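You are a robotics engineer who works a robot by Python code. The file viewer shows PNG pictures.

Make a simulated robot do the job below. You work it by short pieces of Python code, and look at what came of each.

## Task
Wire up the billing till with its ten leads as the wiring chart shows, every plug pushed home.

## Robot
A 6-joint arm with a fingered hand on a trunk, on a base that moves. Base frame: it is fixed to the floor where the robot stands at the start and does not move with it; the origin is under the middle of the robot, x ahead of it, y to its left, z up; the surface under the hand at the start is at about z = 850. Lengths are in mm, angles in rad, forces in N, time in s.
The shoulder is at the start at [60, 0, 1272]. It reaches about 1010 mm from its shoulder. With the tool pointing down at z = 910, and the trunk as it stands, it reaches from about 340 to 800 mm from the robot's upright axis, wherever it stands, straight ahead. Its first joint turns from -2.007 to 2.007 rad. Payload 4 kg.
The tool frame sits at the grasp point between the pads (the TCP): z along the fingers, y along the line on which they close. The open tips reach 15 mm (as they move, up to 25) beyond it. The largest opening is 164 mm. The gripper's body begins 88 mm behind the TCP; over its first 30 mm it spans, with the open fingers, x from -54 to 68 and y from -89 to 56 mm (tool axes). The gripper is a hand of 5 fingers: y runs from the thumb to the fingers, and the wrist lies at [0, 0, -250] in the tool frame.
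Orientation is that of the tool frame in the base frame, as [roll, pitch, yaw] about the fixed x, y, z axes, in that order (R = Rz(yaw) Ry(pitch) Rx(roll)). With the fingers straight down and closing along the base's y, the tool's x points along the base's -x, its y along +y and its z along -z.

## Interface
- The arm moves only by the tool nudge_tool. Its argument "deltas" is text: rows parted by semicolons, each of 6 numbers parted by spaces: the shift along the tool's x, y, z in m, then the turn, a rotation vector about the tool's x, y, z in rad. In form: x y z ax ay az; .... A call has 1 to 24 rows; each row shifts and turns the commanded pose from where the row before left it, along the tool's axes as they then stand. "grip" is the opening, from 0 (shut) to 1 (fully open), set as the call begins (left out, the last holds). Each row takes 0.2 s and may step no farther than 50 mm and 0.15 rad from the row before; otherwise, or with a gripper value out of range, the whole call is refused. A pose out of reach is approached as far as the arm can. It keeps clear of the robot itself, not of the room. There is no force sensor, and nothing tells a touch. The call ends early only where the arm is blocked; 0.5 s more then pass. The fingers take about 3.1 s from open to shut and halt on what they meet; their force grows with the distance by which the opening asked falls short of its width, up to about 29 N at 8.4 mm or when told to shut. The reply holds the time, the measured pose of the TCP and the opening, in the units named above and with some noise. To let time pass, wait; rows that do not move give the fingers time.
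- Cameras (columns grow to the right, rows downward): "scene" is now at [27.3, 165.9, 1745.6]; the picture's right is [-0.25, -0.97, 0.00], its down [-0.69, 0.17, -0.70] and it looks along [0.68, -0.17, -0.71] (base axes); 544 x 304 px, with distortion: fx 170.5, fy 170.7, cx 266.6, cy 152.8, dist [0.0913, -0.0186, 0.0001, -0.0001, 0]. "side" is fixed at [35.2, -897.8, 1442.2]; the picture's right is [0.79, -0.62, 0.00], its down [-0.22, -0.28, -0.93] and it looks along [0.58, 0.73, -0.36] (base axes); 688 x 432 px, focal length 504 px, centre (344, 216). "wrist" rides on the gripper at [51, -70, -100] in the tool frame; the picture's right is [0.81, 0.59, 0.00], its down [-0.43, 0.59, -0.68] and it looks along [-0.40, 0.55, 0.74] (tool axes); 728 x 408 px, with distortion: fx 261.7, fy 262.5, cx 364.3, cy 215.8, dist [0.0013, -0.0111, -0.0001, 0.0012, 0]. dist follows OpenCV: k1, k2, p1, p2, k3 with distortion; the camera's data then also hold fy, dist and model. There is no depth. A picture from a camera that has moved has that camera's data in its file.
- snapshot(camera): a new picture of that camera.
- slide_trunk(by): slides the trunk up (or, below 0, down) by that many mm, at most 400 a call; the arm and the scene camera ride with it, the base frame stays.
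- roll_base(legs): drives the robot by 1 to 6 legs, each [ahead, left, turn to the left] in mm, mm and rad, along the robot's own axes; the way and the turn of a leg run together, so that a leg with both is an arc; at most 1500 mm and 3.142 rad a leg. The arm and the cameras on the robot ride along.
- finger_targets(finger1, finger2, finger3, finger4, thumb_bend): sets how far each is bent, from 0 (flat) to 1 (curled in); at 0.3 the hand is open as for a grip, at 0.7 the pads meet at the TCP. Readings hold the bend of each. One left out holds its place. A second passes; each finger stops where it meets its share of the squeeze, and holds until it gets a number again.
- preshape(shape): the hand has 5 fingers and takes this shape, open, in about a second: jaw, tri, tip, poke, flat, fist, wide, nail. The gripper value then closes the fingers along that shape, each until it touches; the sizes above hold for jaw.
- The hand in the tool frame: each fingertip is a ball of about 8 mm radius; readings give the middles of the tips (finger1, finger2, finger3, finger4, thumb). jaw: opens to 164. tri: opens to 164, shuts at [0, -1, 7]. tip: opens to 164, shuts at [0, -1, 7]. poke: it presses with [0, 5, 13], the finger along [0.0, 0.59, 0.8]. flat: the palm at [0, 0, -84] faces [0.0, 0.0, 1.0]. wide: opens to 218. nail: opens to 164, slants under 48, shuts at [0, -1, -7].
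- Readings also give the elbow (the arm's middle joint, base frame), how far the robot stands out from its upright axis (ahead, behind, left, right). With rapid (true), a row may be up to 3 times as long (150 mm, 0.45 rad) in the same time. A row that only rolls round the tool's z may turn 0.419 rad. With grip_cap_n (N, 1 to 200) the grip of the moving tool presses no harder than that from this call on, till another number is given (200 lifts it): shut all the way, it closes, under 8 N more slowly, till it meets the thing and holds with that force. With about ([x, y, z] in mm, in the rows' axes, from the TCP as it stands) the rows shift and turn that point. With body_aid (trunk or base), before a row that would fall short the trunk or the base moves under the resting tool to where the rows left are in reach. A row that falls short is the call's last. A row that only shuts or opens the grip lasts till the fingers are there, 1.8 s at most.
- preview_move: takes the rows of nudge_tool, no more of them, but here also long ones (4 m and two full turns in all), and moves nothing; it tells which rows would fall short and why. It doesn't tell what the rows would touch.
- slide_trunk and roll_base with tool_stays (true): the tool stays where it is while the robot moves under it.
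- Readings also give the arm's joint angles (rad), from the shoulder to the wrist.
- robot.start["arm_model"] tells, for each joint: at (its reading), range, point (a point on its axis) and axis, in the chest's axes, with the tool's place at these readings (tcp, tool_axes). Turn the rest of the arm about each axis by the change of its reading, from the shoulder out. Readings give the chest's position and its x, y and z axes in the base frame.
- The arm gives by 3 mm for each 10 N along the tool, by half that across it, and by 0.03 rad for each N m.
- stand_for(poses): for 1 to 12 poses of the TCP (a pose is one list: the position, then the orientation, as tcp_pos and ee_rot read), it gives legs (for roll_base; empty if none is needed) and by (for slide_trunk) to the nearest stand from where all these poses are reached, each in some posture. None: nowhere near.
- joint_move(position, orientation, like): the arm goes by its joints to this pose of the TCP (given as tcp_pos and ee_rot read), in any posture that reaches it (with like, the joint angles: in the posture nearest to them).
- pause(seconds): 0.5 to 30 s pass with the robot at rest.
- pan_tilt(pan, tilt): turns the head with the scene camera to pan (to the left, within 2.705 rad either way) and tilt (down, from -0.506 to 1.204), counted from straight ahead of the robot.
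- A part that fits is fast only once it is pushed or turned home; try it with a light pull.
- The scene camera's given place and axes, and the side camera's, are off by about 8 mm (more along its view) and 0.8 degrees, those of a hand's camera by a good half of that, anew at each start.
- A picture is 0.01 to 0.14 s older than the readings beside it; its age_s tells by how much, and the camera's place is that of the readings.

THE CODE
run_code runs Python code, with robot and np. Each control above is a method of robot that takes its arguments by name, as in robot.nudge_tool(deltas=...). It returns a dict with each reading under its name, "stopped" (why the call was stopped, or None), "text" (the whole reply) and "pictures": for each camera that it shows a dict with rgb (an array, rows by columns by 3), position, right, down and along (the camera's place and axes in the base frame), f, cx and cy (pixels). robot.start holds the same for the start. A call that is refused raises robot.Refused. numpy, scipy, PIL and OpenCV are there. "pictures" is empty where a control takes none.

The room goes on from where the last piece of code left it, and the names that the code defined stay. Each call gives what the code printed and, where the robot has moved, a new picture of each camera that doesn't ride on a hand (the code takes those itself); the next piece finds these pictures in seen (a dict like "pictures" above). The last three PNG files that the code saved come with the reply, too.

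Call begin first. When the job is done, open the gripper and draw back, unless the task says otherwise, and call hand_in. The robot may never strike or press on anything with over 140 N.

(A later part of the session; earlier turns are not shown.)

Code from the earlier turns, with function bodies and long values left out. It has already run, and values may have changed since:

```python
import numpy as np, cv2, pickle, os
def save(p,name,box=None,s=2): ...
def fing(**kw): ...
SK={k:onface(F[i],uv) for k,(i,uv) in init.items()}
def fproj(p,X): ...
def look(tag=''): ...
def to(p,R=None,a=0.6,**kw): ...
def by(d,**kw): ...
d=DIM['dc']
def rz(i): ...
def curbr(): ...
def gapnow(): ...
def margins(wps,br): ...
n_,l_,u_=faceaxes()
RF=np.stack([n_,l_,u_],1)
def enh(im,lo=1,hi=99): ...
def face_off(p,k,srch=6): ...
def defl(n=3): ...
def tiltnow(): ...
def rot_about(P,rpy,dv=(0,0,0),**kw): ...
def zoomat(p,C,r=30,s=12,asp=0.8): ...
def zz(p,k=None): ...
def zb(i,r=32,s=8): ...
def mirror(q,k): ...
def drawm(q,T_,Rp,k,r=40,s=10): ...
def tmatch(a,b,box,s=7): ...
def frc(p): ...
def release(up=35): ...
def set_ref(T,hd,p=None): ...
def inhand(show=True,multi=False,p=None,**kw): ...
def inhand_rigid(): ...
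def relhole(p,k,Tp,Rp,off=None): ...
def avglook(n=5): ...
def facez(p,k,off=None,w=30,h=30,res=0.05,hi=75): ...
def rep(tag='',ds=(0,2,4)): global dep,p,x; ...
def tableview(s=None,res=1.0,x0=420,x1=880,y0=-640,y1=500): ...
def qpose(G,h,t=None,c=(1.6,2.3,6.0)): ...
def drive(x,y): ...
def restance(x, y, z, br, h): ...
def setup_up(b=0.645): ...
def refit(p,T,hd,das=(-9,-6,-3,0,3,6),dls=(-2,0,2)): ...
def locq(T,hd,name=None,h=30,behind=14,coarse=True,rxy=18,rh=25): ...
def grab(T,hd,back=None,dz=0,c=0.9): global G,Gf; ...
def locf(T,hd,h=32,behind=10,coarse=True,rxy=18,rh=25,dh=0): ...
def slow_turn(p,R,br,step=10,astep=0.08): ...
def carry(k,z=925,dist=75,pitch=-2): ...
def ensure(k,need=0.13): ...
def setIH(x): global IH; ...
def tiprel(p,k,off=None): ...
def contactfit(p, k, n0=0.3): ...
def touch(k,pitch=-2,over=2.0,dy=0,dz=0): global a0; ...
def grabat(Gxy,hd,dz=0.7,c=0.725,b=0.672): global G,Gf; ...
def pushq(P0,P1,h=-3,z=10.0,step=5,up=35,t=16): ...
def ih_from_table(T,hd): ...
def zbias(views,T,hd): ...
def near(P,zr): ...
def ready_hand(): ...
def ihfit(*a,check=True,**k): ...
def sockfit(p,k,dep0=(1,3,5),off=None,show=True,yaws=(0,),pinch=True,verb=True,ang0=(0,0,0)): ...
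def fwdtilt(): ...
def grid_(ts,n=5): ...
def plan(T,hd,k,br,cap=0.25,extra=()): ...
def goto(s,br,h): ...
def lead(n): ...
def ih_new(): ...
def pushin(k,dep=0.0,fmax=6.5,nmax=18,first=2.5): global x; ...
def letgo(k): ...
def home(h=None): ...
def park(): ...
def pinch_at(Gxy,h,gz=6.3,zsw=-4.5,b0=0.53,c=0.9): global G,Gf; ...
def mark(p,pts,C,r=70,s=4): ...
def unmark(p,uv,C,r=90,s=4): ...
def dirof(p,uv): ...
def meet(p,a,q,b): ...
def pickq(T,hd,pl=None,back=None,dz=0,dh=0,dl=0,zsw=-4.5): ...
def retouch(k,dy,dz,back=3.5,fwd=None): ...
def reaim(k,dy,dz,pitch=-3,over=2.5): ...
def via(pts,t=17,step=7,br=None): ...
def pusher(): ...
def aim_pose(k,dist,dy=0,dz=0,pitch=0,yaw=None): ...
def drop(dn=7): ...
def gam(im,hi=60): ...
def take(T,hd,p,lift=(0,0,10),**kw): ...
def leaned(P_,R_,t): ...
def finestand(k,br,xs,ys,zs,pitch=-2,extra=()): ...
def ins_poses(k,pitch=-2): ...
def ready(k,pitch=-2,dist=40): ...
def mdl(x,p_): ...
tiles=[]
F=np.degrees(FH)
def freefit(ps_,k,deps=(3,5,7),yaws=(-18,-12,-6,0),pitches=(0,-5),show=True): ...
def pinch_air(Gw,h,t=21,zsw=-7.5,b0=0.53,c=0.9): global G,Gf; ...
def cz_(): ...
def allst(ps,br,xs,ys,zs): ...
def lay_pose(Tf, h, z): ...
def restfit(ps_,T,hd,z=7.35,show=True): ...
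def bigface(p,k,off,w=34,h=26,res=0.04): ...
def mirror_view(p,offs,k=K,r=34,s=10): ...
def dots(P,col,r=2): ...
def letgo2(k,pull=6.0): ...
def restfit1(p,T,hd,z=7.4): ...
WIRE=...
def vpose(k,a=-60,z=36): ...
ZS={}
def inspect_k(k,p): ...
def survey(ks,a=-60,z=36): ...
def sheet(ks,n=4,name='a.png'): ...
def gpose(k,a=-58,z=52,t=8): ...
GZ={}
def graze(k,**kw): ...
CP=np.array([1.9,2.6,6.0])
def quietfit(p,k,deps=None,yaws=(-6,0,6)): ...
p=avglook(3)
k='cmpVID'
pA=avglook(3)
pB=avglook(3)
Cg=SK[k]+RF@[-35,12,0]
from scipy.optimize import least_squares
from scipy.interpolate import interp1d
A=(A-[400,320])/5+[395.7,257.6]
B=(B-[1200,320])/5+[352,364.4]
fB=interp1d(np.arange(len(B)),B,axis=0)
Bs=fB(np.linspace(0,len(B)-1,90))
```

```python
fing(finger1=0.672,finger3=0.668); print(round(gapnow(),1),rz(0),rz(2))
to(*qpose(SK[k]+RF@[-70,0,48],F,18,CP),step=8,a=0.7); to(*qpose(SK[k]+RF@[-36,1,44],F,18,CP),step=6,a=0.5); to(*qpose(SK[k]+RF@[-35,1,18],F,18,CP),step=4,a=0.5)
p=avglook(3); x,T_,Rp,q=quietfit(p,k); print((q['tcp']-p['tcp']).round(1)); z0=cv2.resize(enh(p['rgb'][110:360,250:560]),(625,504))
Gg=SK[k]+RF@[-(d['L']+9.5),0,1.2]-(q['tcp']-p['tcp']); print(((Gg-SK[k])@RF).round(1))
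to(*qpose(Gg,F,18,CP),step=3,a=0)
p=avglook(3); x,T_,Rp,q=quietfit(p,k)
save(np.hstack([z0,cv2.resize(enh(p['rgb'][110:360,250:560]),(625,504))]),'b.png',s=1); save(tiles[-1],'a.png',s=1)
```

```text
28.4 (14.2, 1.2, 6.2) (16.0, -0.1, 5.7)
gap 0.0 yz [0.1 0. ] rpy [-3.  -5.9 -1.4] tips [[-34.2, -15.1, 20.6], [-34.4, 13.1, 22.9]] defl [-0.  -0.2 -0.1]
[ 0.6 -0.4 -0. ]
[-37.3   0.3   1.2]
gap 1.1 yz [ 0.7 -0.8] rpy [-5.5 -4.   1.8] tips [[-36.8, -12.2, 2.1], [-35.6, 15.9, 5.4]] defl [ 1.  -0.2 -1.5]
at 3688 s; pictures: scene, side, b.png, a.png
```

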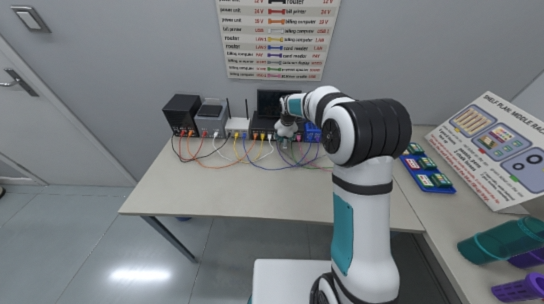

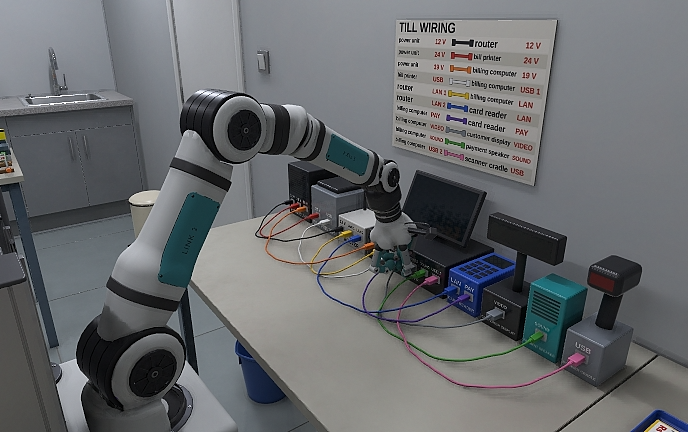

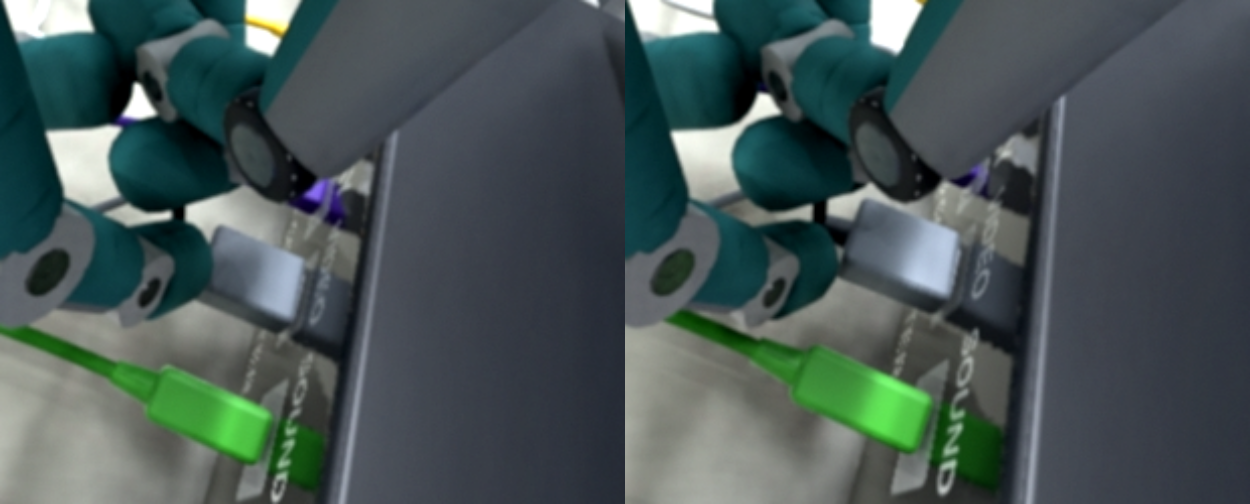

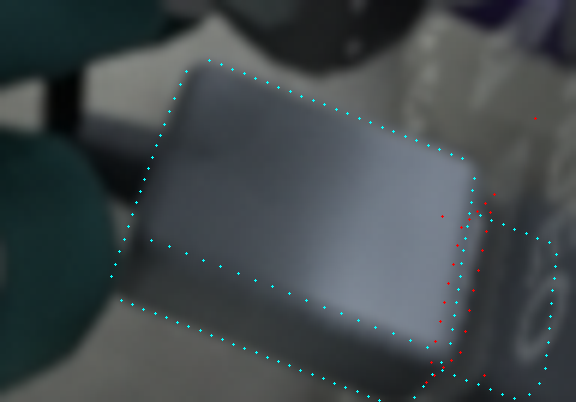

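```python
by(RF@np.array([-1.8,0,0]),step=1.5,a=0)
fing(finger1=0.72,finger3=0.72); print(rz(0),rz(2),round(gapnow(),1)); p=look(); quietfit(p,k)
for i in range(8):
    by(RF@np.array([1.5,0.4 if i<2 else 0,0]),step=1.0,a=0,tol=16); p=look(); x,T_,Rp,q=quietfit(p,k); f=-defl(2)[0][0]
    if f>4.8 or gapnow()>21: break
print(round(gapnow(),1))
p=avglook(2); x,T_,Rp,q=quietfit(p,k)
save(np.hstack([cv2.resize(tiles[-1],(720,504)),cv2.resize(enh(p['rgb'][110:360,250:560]),(625,504))]),'b.png',s=1)
```

```text
(7.8, -1.1, 5.8) (8.9, 1.9, 5.7) 16.9
gap 0.6 yz [ 0.4 -0.6] rpy [-4.5 -0.8 -0.8] tips [[-36.0, -7.9, 1.7], [-35.9, 9.0, 3.3]] defl [-0.1  0.5 -1.3]
gap 1.5 yz [0.3 0. ] rpy [-3.2 -8.6 -4.8] tips [[-33.4, -11.2, 7.4], [-35.4, 4.3, 8.1]] defl [-1.2  0.1 -0.8]
gap 0.3 yz [ 0.4 -0.2] rpy [-4.4 -3.1 -0.8] tips [[-36.3, -7.5, 1.6], [-36.3, 7.9, 3.6]] defl [-0.7 -0.  -0.1]
gap 1.5 yz [ 0.2 -0.1] rpy [-3.7 -8.1 -4.9] tips [[-33.5, -10.0, 6.1], [-34.9, 3.4, 8.4]] defl [-2.3  1.1  1.1]
gap 1.8 yz [-0.   0.1] rpy [-3.8 -7.8 -3.5] tips [[-32.4, -11.5, 5.5], [-33.7, 4.3, 7.4]] defl [-3.  -0.   0.1]
gap 1.6 yz [0. 0.] rpy [-3.9 -7.2 -3.9] tips [[-33.1, -10.9, 4.5], [-33.5, 4.6, 5.8]] defl [-3.3  0.3 -1.1]
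gap 1.0 yz [ 0.3 -0.5] rpy [-4.4  1.2  1.1] tips [[-34.1, -7.9, 0.6], [-33.8, 9.0, 2.6]] defl [-6.2 -0.3 -0.6]
17.0
gap 1.0 yz [ 0.3 -0.4] rpy [-4.5  0.6  0.8] tips [[-34.1, -8.1, 0.9], [-33.8, 8.8, 2.9]] defl [-6.2 -0.3 -0.6]
at 3693 s; pictures: scene, side, b.png
```

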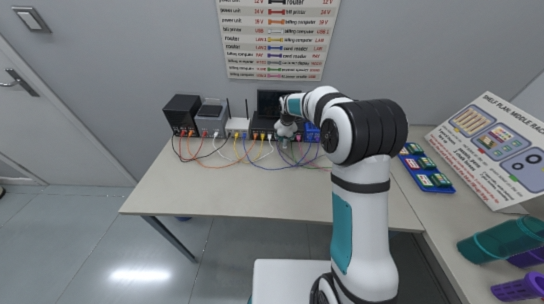

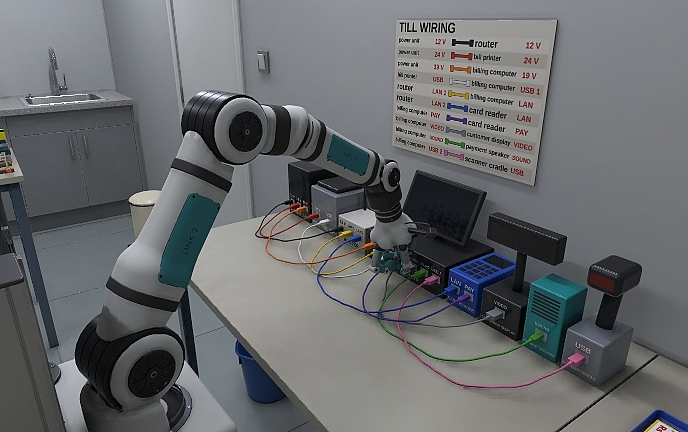

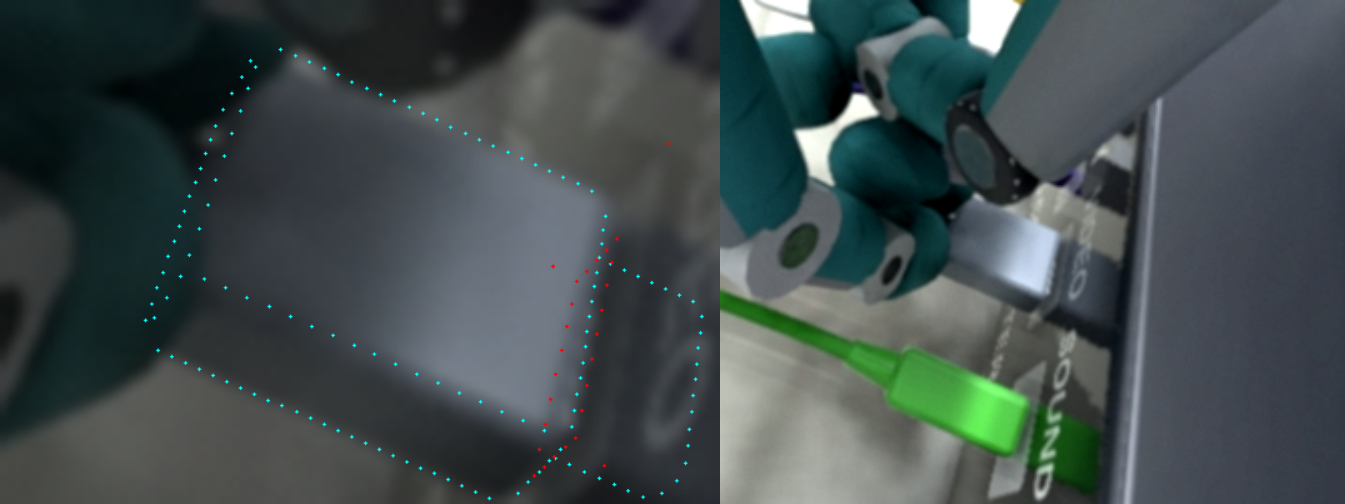

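```python
p=avglook(6); o,fs=face_off(p,k); print(o,fs,((p['position']-SK[k])@RF).round(0))
save(np.hstack([zoomat(p,SK[k]+RF@o-3*n_,30,11,asp=1.0),cv2.resize(GZ['cmpVID'],(660,660))]),'a.png',s=1)
```

```text
[ 0.    1.25 -1.25] 0.58 [-39. -75. 111.]
at 3693 s; pictures: a.png
```

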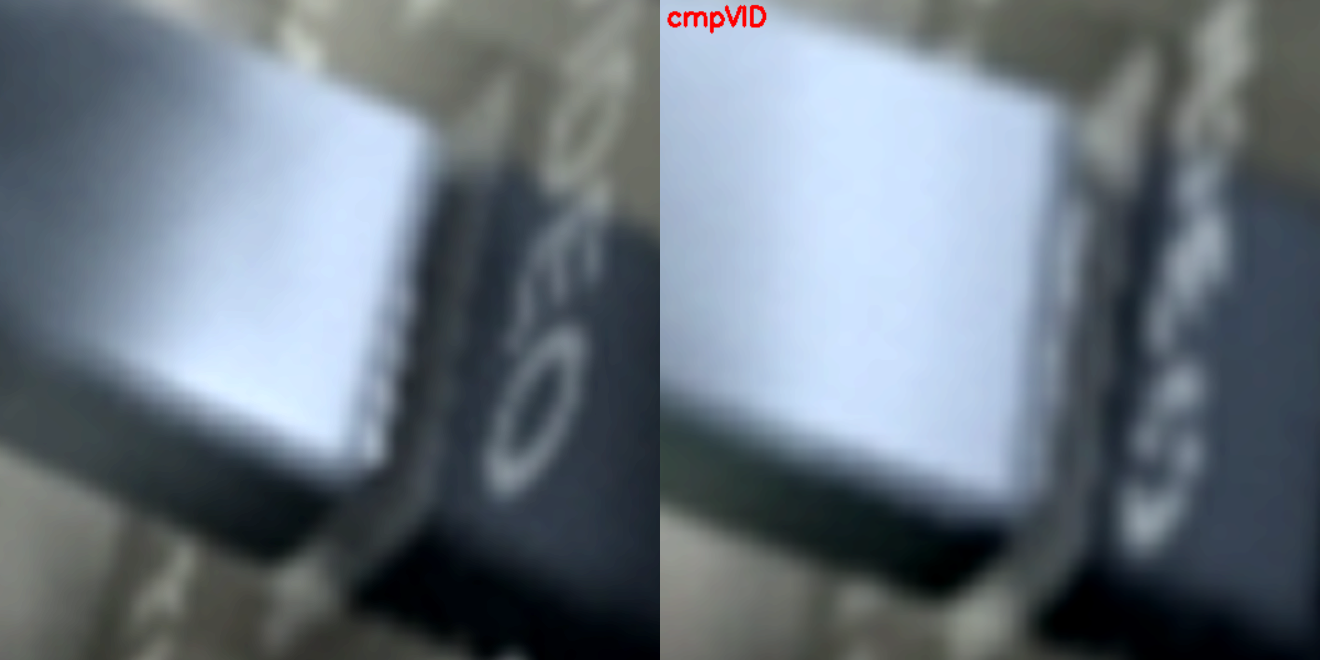

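```python
def zz(txt):
    p=avglook(4); o,fs=face_off(p,k); z=np.ascontiguousarray(zoomat(p,SK[k]+RF@o-6*n_,33,8,asp=0.9)); cv2.putText(z,txt+' '+str(defl(2)[0]),(5,20),0,0.6,(255,0,0),2); return z
fr=[]
by(RF@np.array([0,-1.6,0]),step=0.8,a=0,tol=16); fr.append(zz('right'))
by(RF@np.array([0,0,1.6]),step=0.8,a=0,tol=16); fr.append(zz('up'))
by(RF@np.array([1.0,-0.8,0.8]),step=0.8,a=0,tol=16); fr.append(zz('more'))
save(np.hstack(fr),'a.png',s=1); print(round(gapnow(),1))
```

```text
16.6
at 3696 s; pictures: scene, side, a.png
```

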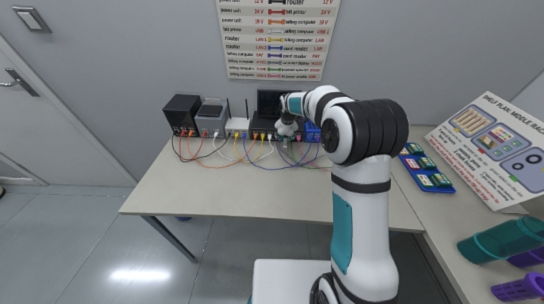

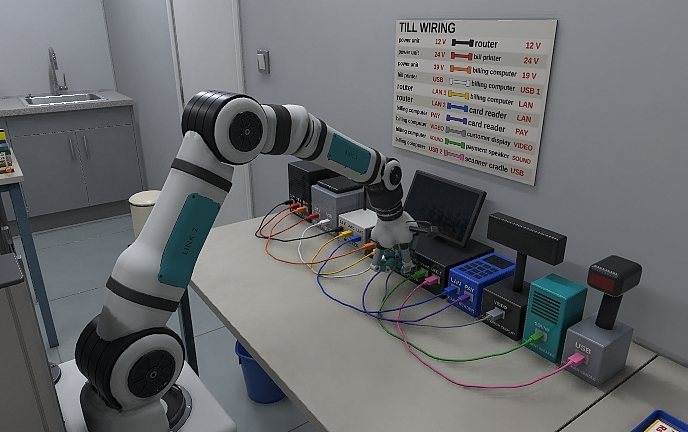

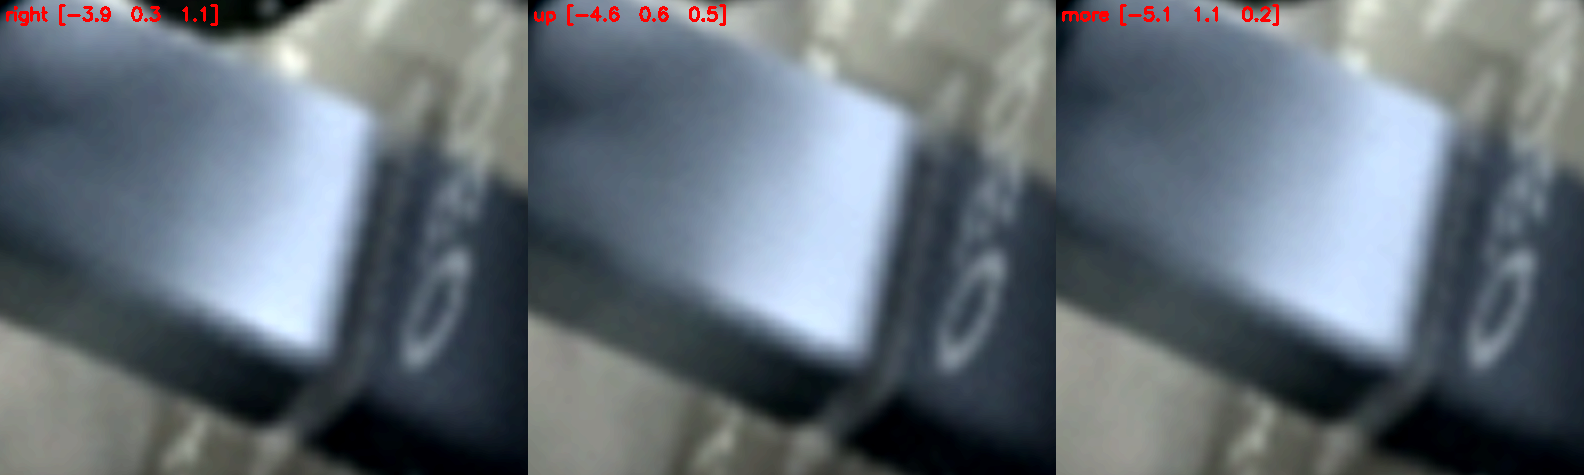

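```python
by(RF@np.array([1.2,0.4,0]),step=0.8,a=0,tol=16); p=avglook(2); quietfit(p,k); fr=[zz('pressed')]
e=defl(2)[0]; by(RF@np.array([e[0]-1.5,0,0]),step=2,a=0,tol=16); print(defl(2)[0]); fr.append(zz('unloaded'))
fing(finger1=0.668,finger3=0.664); print(round(gapnow(),1)); by(RF@np.array([-1.5,0,18]),step=3,a=0.3); fr.append(zz('lifted'))
by(RF@np.array([0,0,27]),step=4,a=0.4); by(RF@np.array([-25,0,8]),step=6,a=0.6)
save(np.hstack(fr),'b.png',s=1)
for k_ in ('cmpPAY','cmpVID','cmpSND'): graze(k_,z=56)
save(np.hstack([GZ[k_] for k_ in ('cmpPAY','cmpVID','cmpSND')]),'a.png',s=1)
```

```text
gap 0.2 yz [ 0.6 -0.3] rpy [-5.2 -1.9 -0.6] tips [[-33.0, -9.3, 3.7], [-32.6, 6.6, 5.2]] defl [-3.8  1.4  1. ]
[-3.6  1.2 -0.7]
32.9
cmpPAY [-41. -76. 154.] [ 0.    1.75 -3.  ] 0.62
cmpVID [-41. -75. 156.] [0.   1.   0.25] 0.5
cmpSND [-42. -77. 155.] [ 0.    2.   -3.75] 0.47
at 3708 s; pictures: scene, side, b.png, a.png
```

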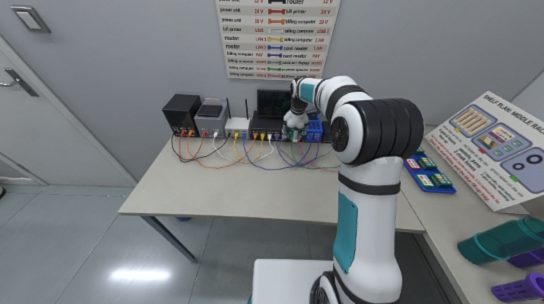

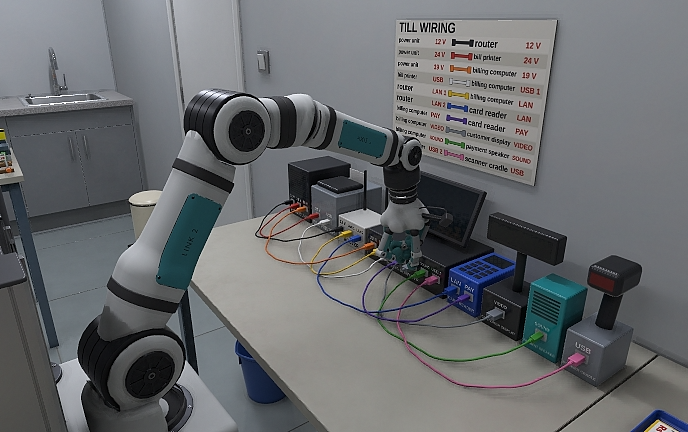

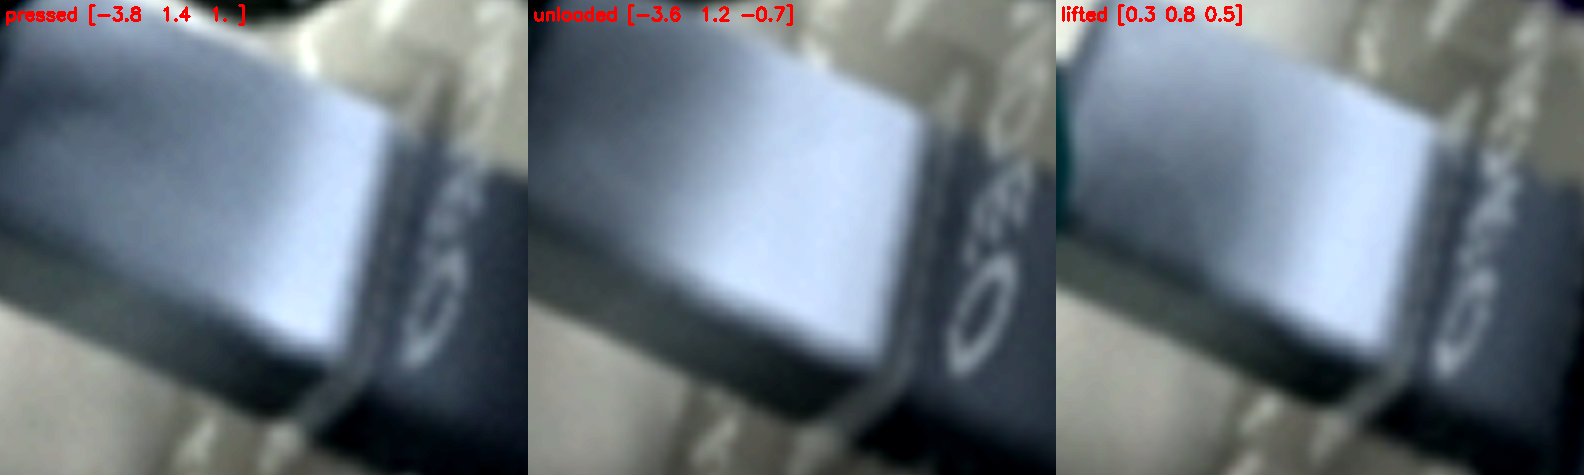

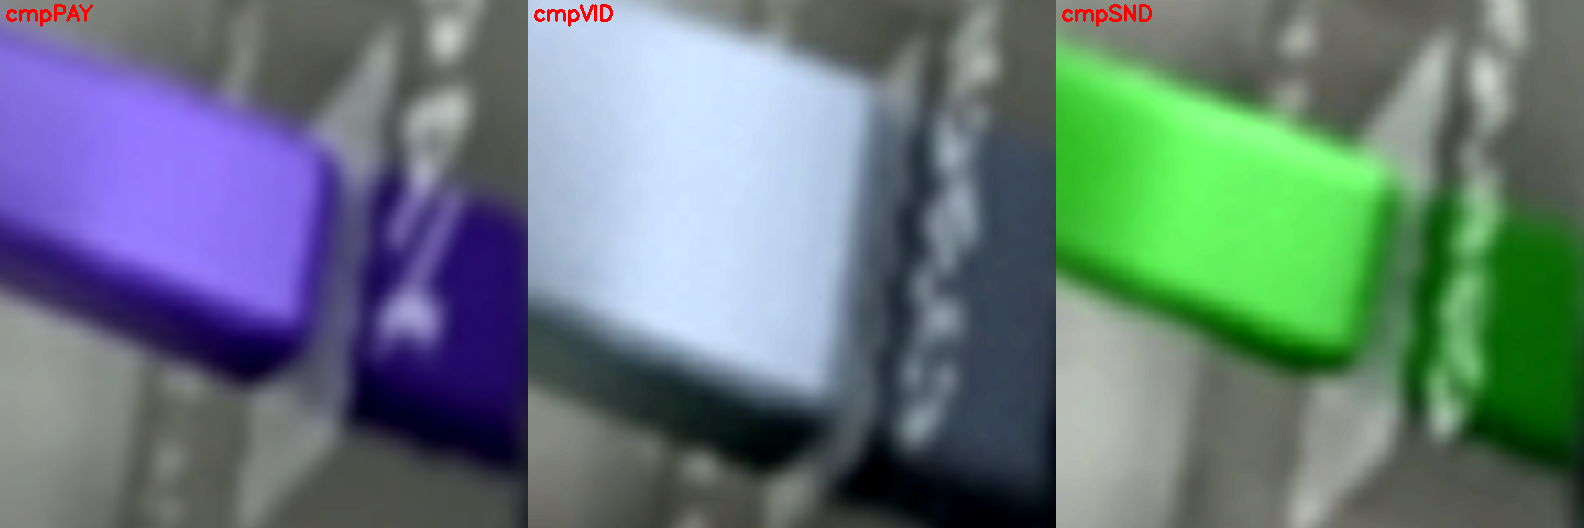

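```python
ks=['crdPAY','cmpU2','cmpLAN','cmp19','rtrL2','rtrL1','rtr12']
print([(k_,margins([gpose(k_,z=56)],1)) for k_ in ks])
done_=[]
for k_ in ks:
    if margins([gpose(k_,z=56)],1)[0]>0.03: graze(k_,z=56); done_.append(k_)
ims=[cv2.resize(GZ[k_],(400,400)) for k_ in done_]; ims+=[np.zeros_like(ims[0])]*(-len(ims)%4)
save(np.vstack([np.hstack(ims[i:i+4]) for i in range(0,len(ims),4)]),'a.png',s=1)
```

```text
[('crdPAY', [0.33]), ('cmpU2', [0.33]), ('cmpLAN', [0.25]), ('cmp19', [0.22]), ('rtrL2', [0.16]), ('rtrL1', [0.1]), ('rtr12', [0.02])]
crdPAY [-40. -75. 154.] [ 0.  3. -4.] 0.62
cmpU2 [-41. -76. 154.] [ 0.   2.  -3.5] 0.51
cmpLAN [-40. -75. 155.] [ 0.    1.25 -0.5 ] 0.62
cmp19 [-42. -74. 156.] [0.   1.   0.25] 0.7
rtrL2 [-42. -75. 154.] [ 0.  2. -1.] 0.69
rtrL1 [-41. -74. 154.] [ 0.  2. -1.] 0.63
at 3722 s; pictures: scene, side, a.png
```

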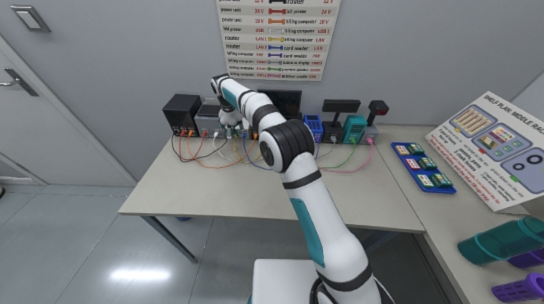

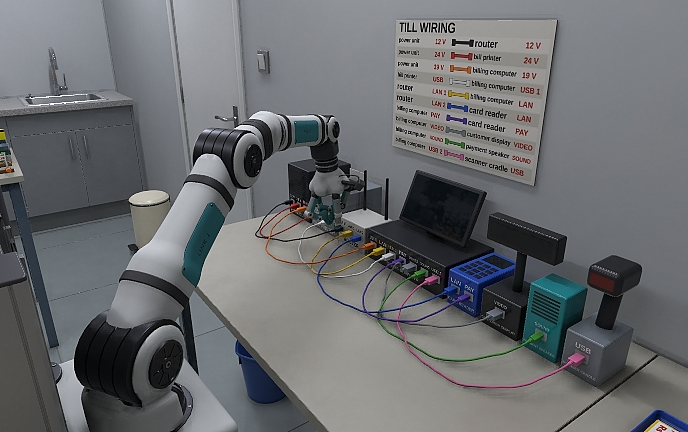

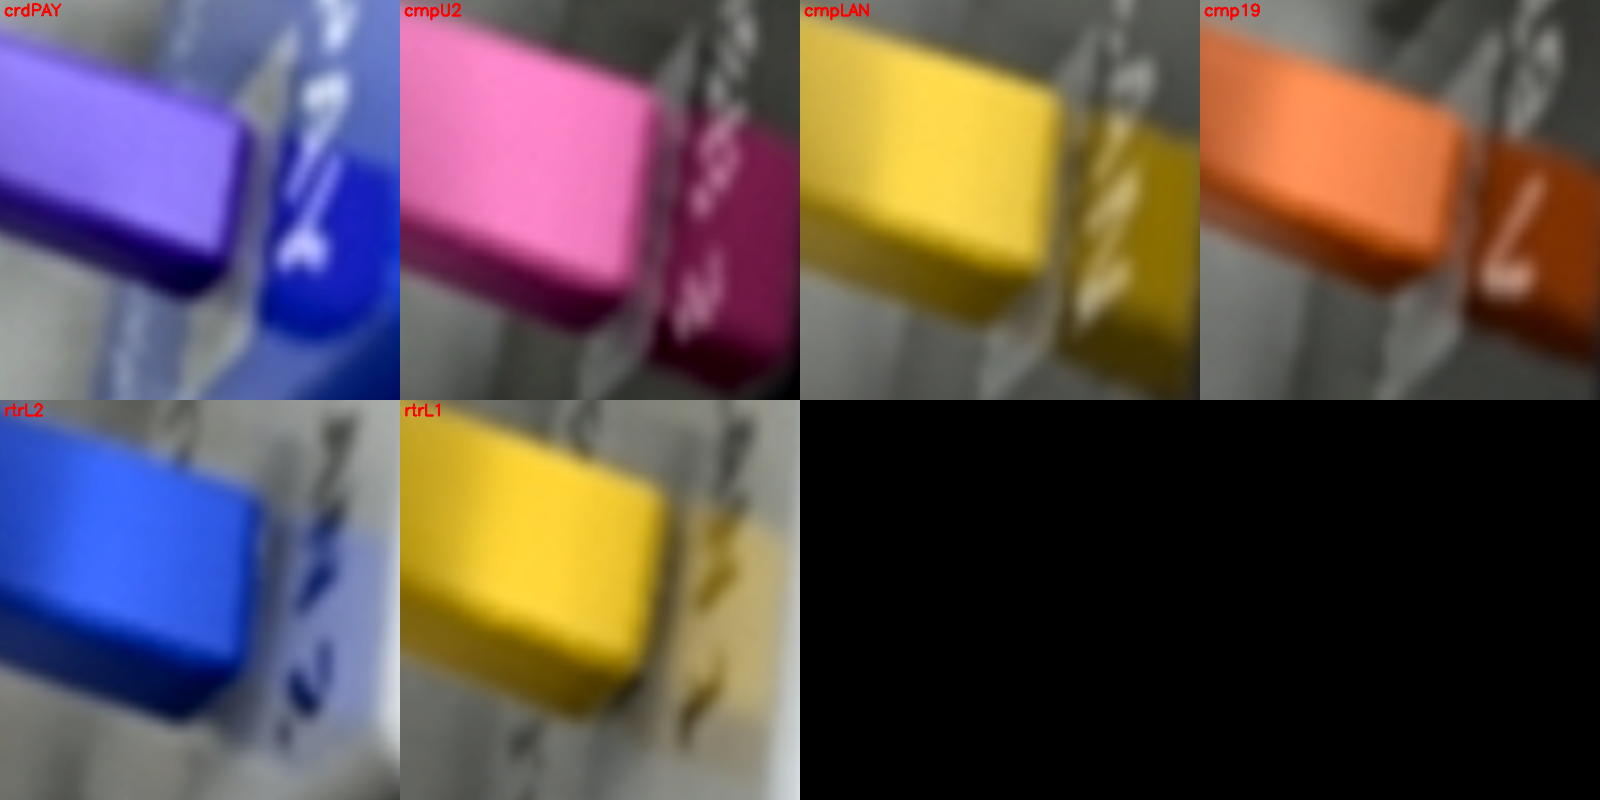

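```python
to(*gpose('rtrL2',a=-50,z=44,t=10),step=8,a=0.7); p=avglook(8); lead('blue'); o,fs=face_off(p,'rtrL2'); print(((p['position']-SK['rtrL2'])@RF).round(0)); z0=zoomat(p,SK['rtrL2']+RF@o-2*n_,22,16,asp=1.0); quietfit(p,'rtrL2')
to(*gpose('rtrL1',a=-50,z=44,t=10),step=8,a=0.7); p=avglook(8); lead('yellow'); o,fs=face_off(p,'rtrL1'); z1=zoomat(p,SK['rtrL1']+RF@o-2*n_,22,16,asp=1.0); quietfit(p,'rtrL1')
save(np.hstack([z0,z1]),'a.png',s=1)
```

```text
[-36. -76. 143.]
gap 0.5 yz [ 0.7 -0.6] rpy [ 3.8 -1.3  1.9] tips [[-48.2, -11.6, 35.1], [-47.0, 18.3, 32.0]] defl [ 0.1 -0.1 -0. ]
gap 0.4 yz [ 0.5 -0.8] rpy [-0.9 -1.9 -2.1] tips [[-46.3, -19.5, 34.6], [-47.3, 10.6, 34.1]] defl [ 0.1 -0.1  0.1]
at 3725 s; pictures: scene, side, a.png
```

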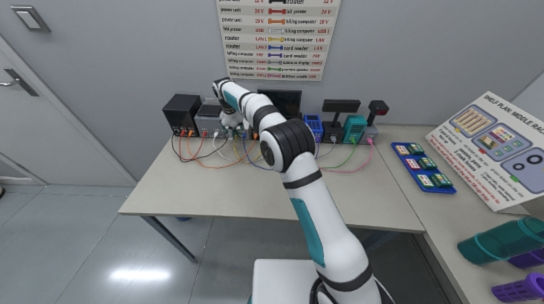

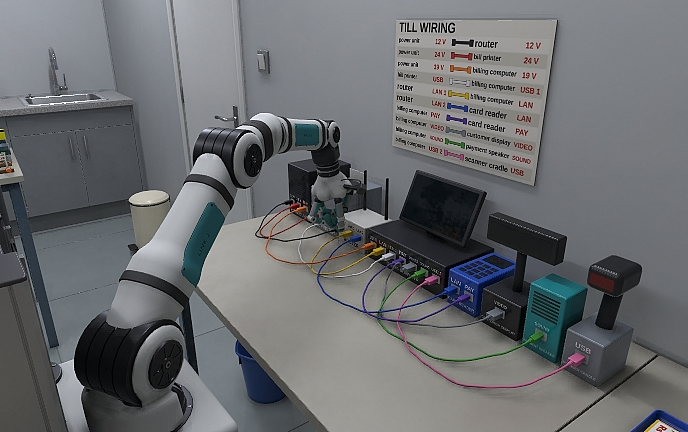

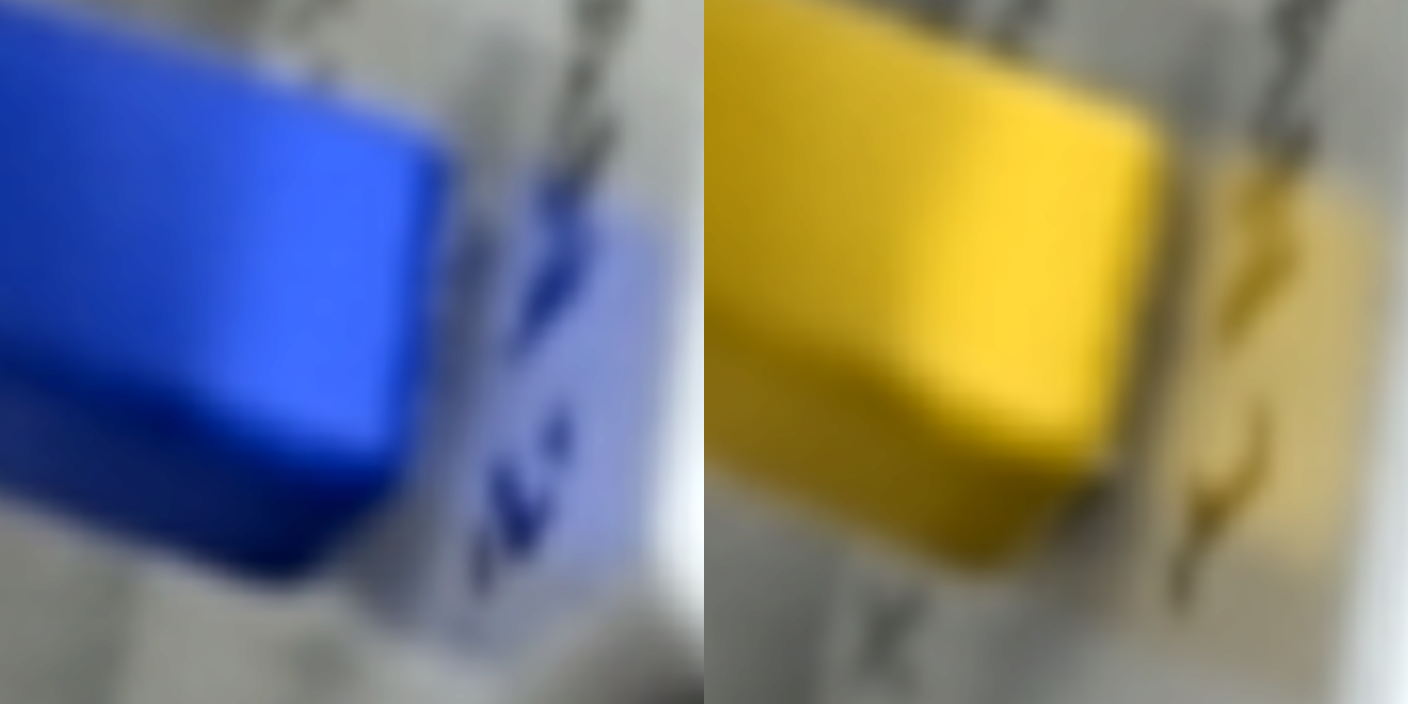

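```python
def straddle(k,t=18,h=None):
    h=F if h is None else h; lead(WIRE[k])
    ps_=[qpose(SK[k]+RF@[-60,0,45],h,t,CP),qpose(SK[k]+RF@[-40,0,18],h,t,CP),qpose(SK[k]+RF@[-26,0,0],h,t,CP)]; m=margins(ps_,curbr()); print('margins',m); assert min(m)>0.04
    to(*ps_[0],step=8,a=0.7)
    if not 27<gapnow()<33: fing(finger1=0.64,finger3=0.64); fing(finger1=0.668,finger3=0.664)
    to(*ps_[1],step=5,a=0.5)
    p=avglook(3); x,T_,Rp,q=quietfit(p,k); w=q['tcp']-p['tcp']
    to(*qpose(SK[k]+RF@[-(d['L']+10.0),0,1.0]-w,h,t,CP),step=3,a=0)
    p=avglook(3); x,T_,Rp,q=quietfit(p,k); tt=(q['tcp']+q['tips']@q['R'].T-SK[k])@RF; c=(tt[0]+tt[2])/2; print('tips centre',c.round(1),'span',round(gapnow(),1))
    if abs(c[1])>0.8: by(RF@np.array([0,-0.7*c[1],0]),step=1.5,a=0)
    return cv2.resize(enh(p['rgb'][110:360,250:560]),(589,475))
def press(k,fmax=4.6,n=9):
    fing(finger1=0.72,finger3=0.72); print('span',round(gapnow(),1))
    for i in range(n):
        by(1.5*n_,step=1.0,a=0,tol=16); e=defl(2)[0]
        if -e[0]>fmax or gapnow()>21: break
    print(i,e,round(gapnow(),1)); fr=[zz('pressed')]; p=look(); quietfit(p,k)
    for dy in (1.0,-2.0,1.0):
        by(RF@np.array([0.4,dy,0]),step=0.8,a=0,tol=16); p=look(); quietfit(p,k)
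    fr.append(zz('wiggled')); return fr
def release(k):
    by(-4.5*n_,step=2,a=0,tol=16); fing(finger1=0.668,finger3=0.664); print('span',round(gapnow(),1)); by(RF@np.array([-5,0,20]),step=4,a=0.3); by(RF@np.array([-8,0,22]),step=6,a=0.5)
k='rtrL2'; z0=straddle(k); fr=press(k); save(np.hstack([z0]+fr),'a.png',s=1)
```

```text
margins [0.4, 0.42, 0.4]
gap 0.1 yz [ 0.5 -0.2] rpy [-1.7 -3.5 -0.3] tips [[-40.6, -17.9, 19.6], [-40.5, 12.2, 19.5]] defl [-0.4 -0.4  0.1]
gap 0.4 yz [ 0.4 -0.4] rpy [-0.7 -1.4  0.8] tips [[-38.7, -15.4, 1.0], [-38.0, 14.6, 0.3]] defl [-0.6 -1.1 -0.3]
tips centre [-38.7  -0.7  -0.9] span 30.1
span 16.8
4 [-5.1 -0.2 -0.6] 16.9
gap -0.6 yz [ 0.8 -0.7] rpy [-2.1 -5.  -2.5] tips [[-35.6, -11.4, 3.9], [-36.4, 5.5, 4.4]] defl [-5.1 -0.2 -0.6]
gap -0.8 yz [ 0.7 -0.6] rpy [-2.4 -6.8 -3.6] tips [[-36.5, -12.2, 4.4], [-36.8, 4.0, 5.2]] defl [-5.1 -0.9 -0.4]
gap -0.7 yz [ 0.7 -0.6] rpy [-2.1 -6.6 -2.7] tips [[-36.1, -12.0, 4.6], [-36.8, 4.1, 4.7]] defl [-5.6  0.5 -0.6]
gap -0.7 yz [ 0.6 -0.6] rpy [-2.  -6.1 -3. ] tips [[-36.8, -12.0, 4.3], [-36.5, 4.2, 4.5]] defl [-5.2 -0.5 -0.4]
at 3737 s; pictures: scene, side, a.png
```

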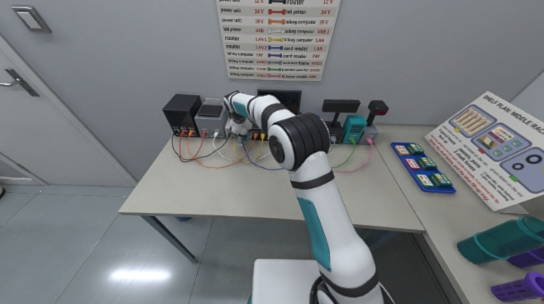

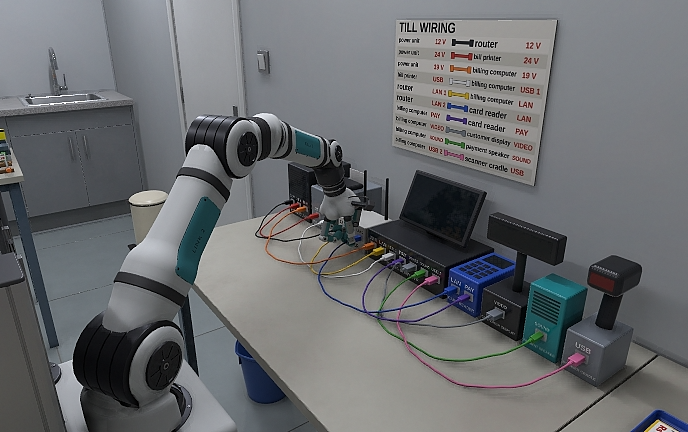

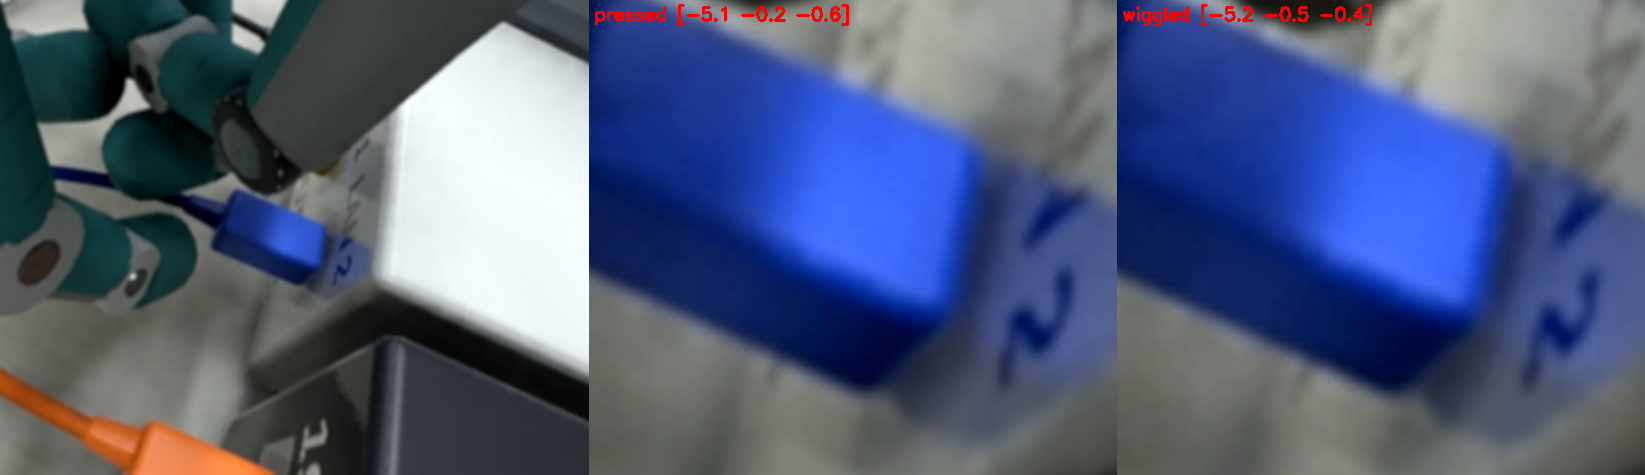

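```python
release(k); p=avglook(3); quietfit(p,k)
k='rtrL1'; z0=straddle(k); fr=press(k); save(np.hstack([z0]+fr),'a.png',s=1)
```

```text
span 33.0
gap -0.3 yz [ 0.3 -0.3] rpy [-1.7 -4.3 -1.6] tips [[-46.2, -21.5, 44.1], [-46.2, 10.0, 46.0]] defl [-0.6 -0.6 -0.4]
margins [0.35, 0.35, 0.32]
gap 0.1 yz [ 0.3 -0.6] rpy [-0.4 -2.8 -2.9] tips [[-40.8, -20.8, 18.7], [-41.6, 10.7, 19.8]] defl [-0.2 -0.1  0.1]
gap -0.0 yz [ 0.8 -0.8] rpy [ 0.9 -2.5 -2.3] tips [[-38.1, -17.4, 1.0], [-38.6, 14.2, 1.4]] defl [ 0.8  1.  -1.8]
tips centre [-38.4   1.2  -1.8] span 31.5
span 16.0
3 [-4.9  0.2  1. ] 16.1
gap 0.0 yz [ 0.3 -0.9] rpy [-0.1 -1.8 -2.2] tips [[-36.1, -10.0, 3.1], [-36.4, 6.1, 3.3]] defl [-4.9  0.2  1. ]
gap -0.4 yz [ 0.6 -0.9] rpy [ 0.6 -2.6 -2.4] tips [[-32.6, -11.0, 4.5], [-32.4, 5.8, 5.8]] defl [-5.1  0.3 -0.4]
gap -0.5 yz [ 0.7 -1. ] rpy [-0.1 -2.4 -1.5] tips [[-32.8, -11.2, 5.3], [-32.8, 7.2, 5.4]] defl [-5.3  1.5 -0.3]
gap -0.3 yz [ 0.8 -0.7] rpy [-1.8 -6.4 -2.3] tips [[-32.5, -10.2, 5.3], [-33.9, 5.5, 6.5]] defl [-2.1  1.3  0.2]
at 3754 s; pictures: scene, side, a.png
```

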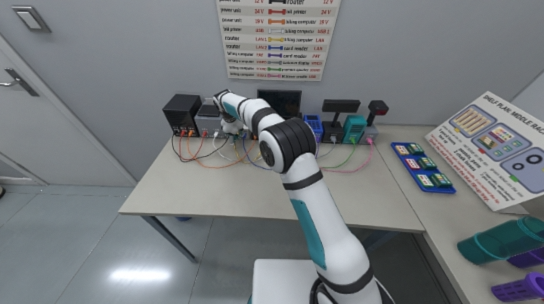

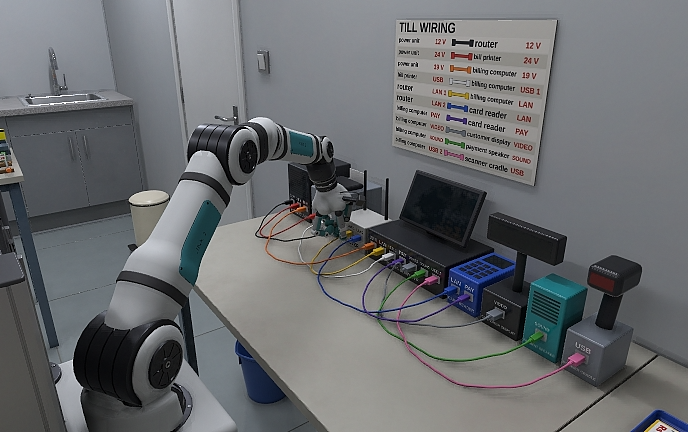

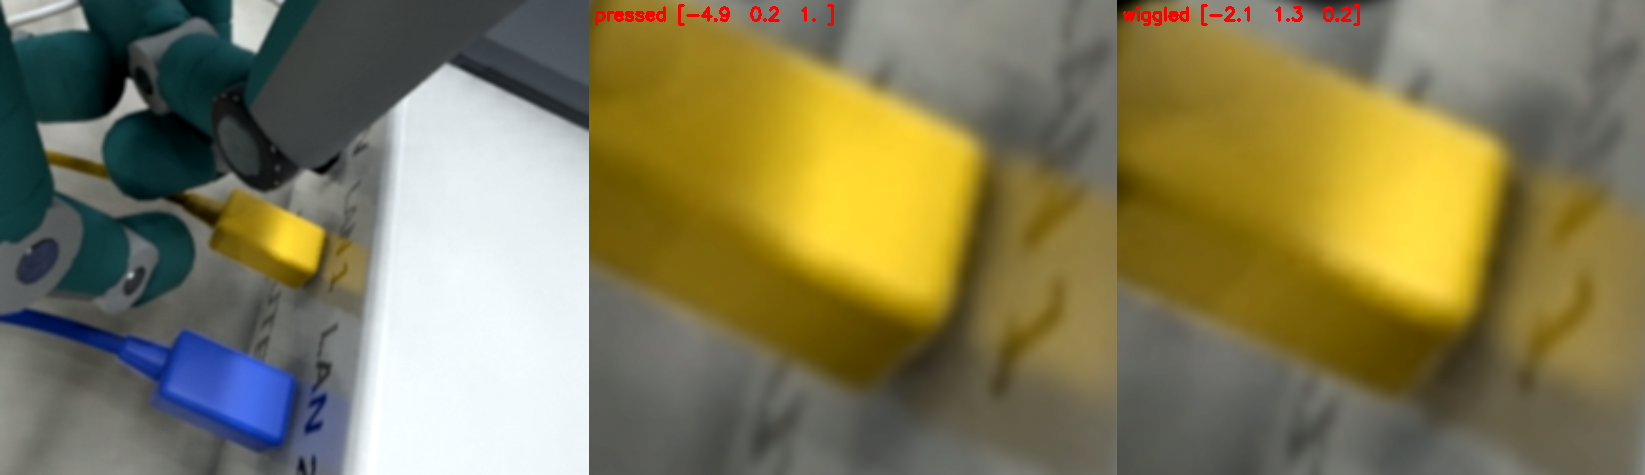

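```python
release(k)
to(*gpose('rtrL1',a=-50,z=46,t=10),step=8,a=0.7); p=avglook(8); lead('yellow'); o,fs=face_off(p,'rtrL1'); z1=zoomat(p,SK['rtrL1']+RF@o-2*n_,22,16,asp=1.0); quietfit(p,'rtrL1')
to(*gpose('rtrL2',a=-50,z=46,t=10),step=8,a=0.7); p=avglook(8); lead('blue'); o,fs=face_off(p,'rtrL2'); z0=zoomat(p,SK['rtrL2']+RF@o-2*n_,22,16,asp=1.0); quietfit(p,'rtrL2')
save(np.hstack([z0,z1]),'a.png',s=1)
```

```text
span 31.8
gap 0.4 yz [ 0.5 -0.6] rpy [-1.4 -2.9 -0.2] tips [[-48.1, -18.6, 39.3], [-48.0, 13.2, 39.5]] defl [-0.3 -0.3  0.5]
gap 0.2 yz [ 0.4 -0.2] rpy [ 4.5 -0.6  0.5] tips [[-48.7, -11.4, 36.4], [-48.1, 20.3, 33.3]] defl [0.2 0.6 0.1]
at 3761 s; pictures: scene, side, a.png
```

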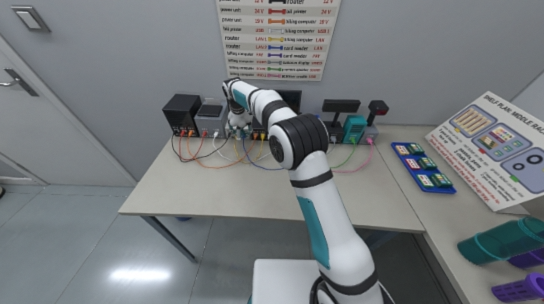

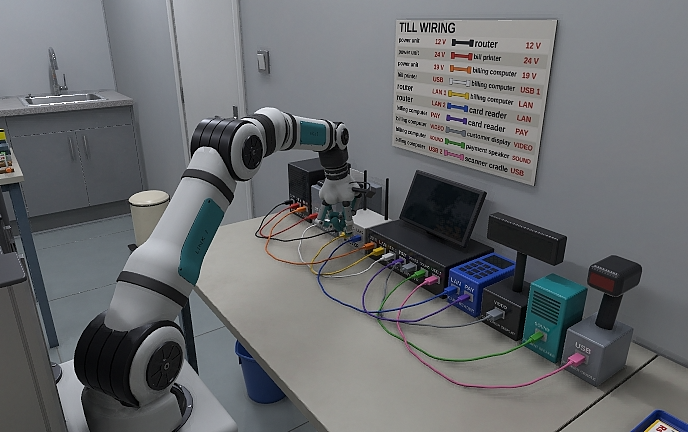

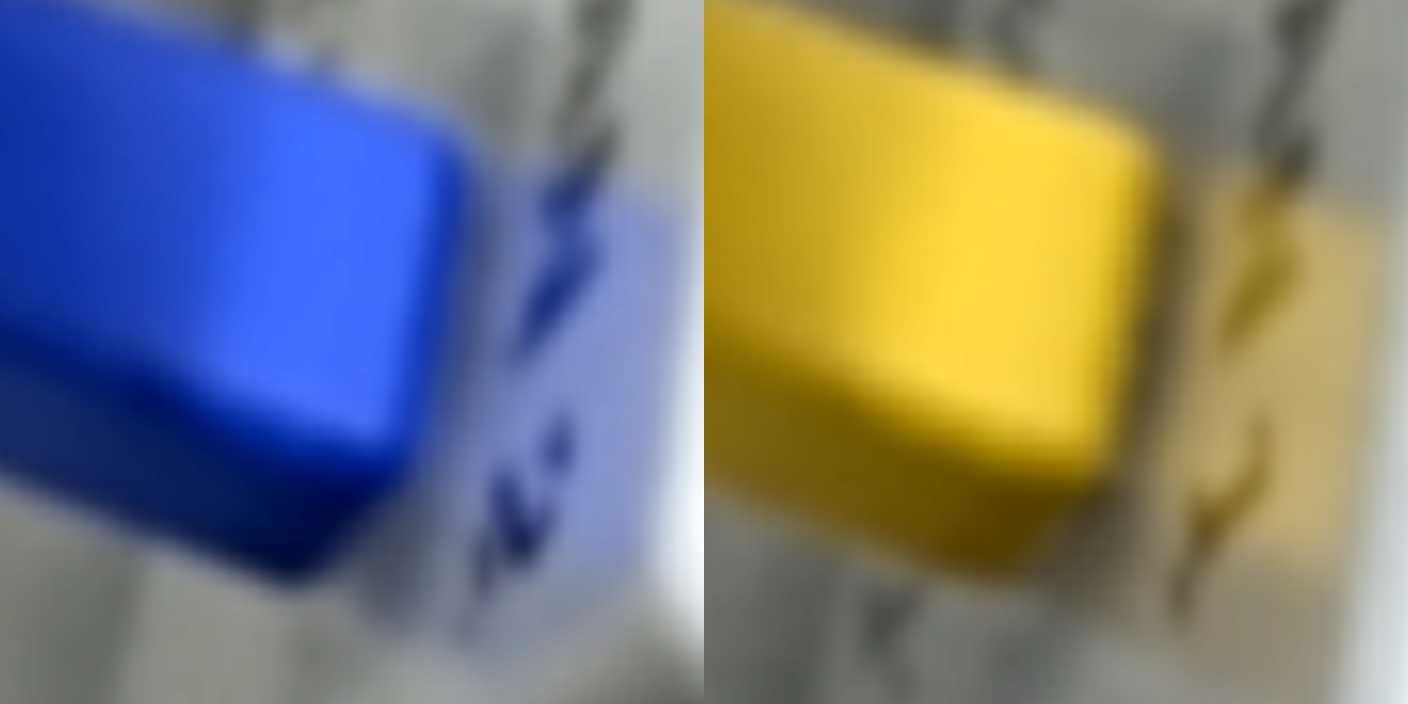

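```python
to(*vpose('rtrL2',-100,75),step=10,a=0.7)
def need_(ks,a=-60): return [q_ for k_ in ks for q_ in (gpose(k_,a=a,z=56,t=10),vpose(k_,-60,45),qpose(SK[k_]+RF@[-28,0,0],F,18,CP))]
print('right',[o_[:4] for o_ in allst(need_(['scnUSB','spkSND','dspVID'],-64),1,range(-100,101,20),(-250,),(1000,1065,1130))[:3]])
print('left',[o_[:4] for o_ in allst(need_(['rtr12','prnUSB','pwr12']),1,range(0,161,20),range(0,301,50),(1000,1065,1130,1200))[:3]])
```

```text
right [(-0.03, 0, -250, 1000), (-0.05, 20, -250, 1000), (-0.05, -20, -250, 1130)]
left [(0.4, 140, 150, 1065), (0.4, 120, 200, 1065), (0.39, 140, 200, 1065)]
at 3763 s; pictures: scene, side
```

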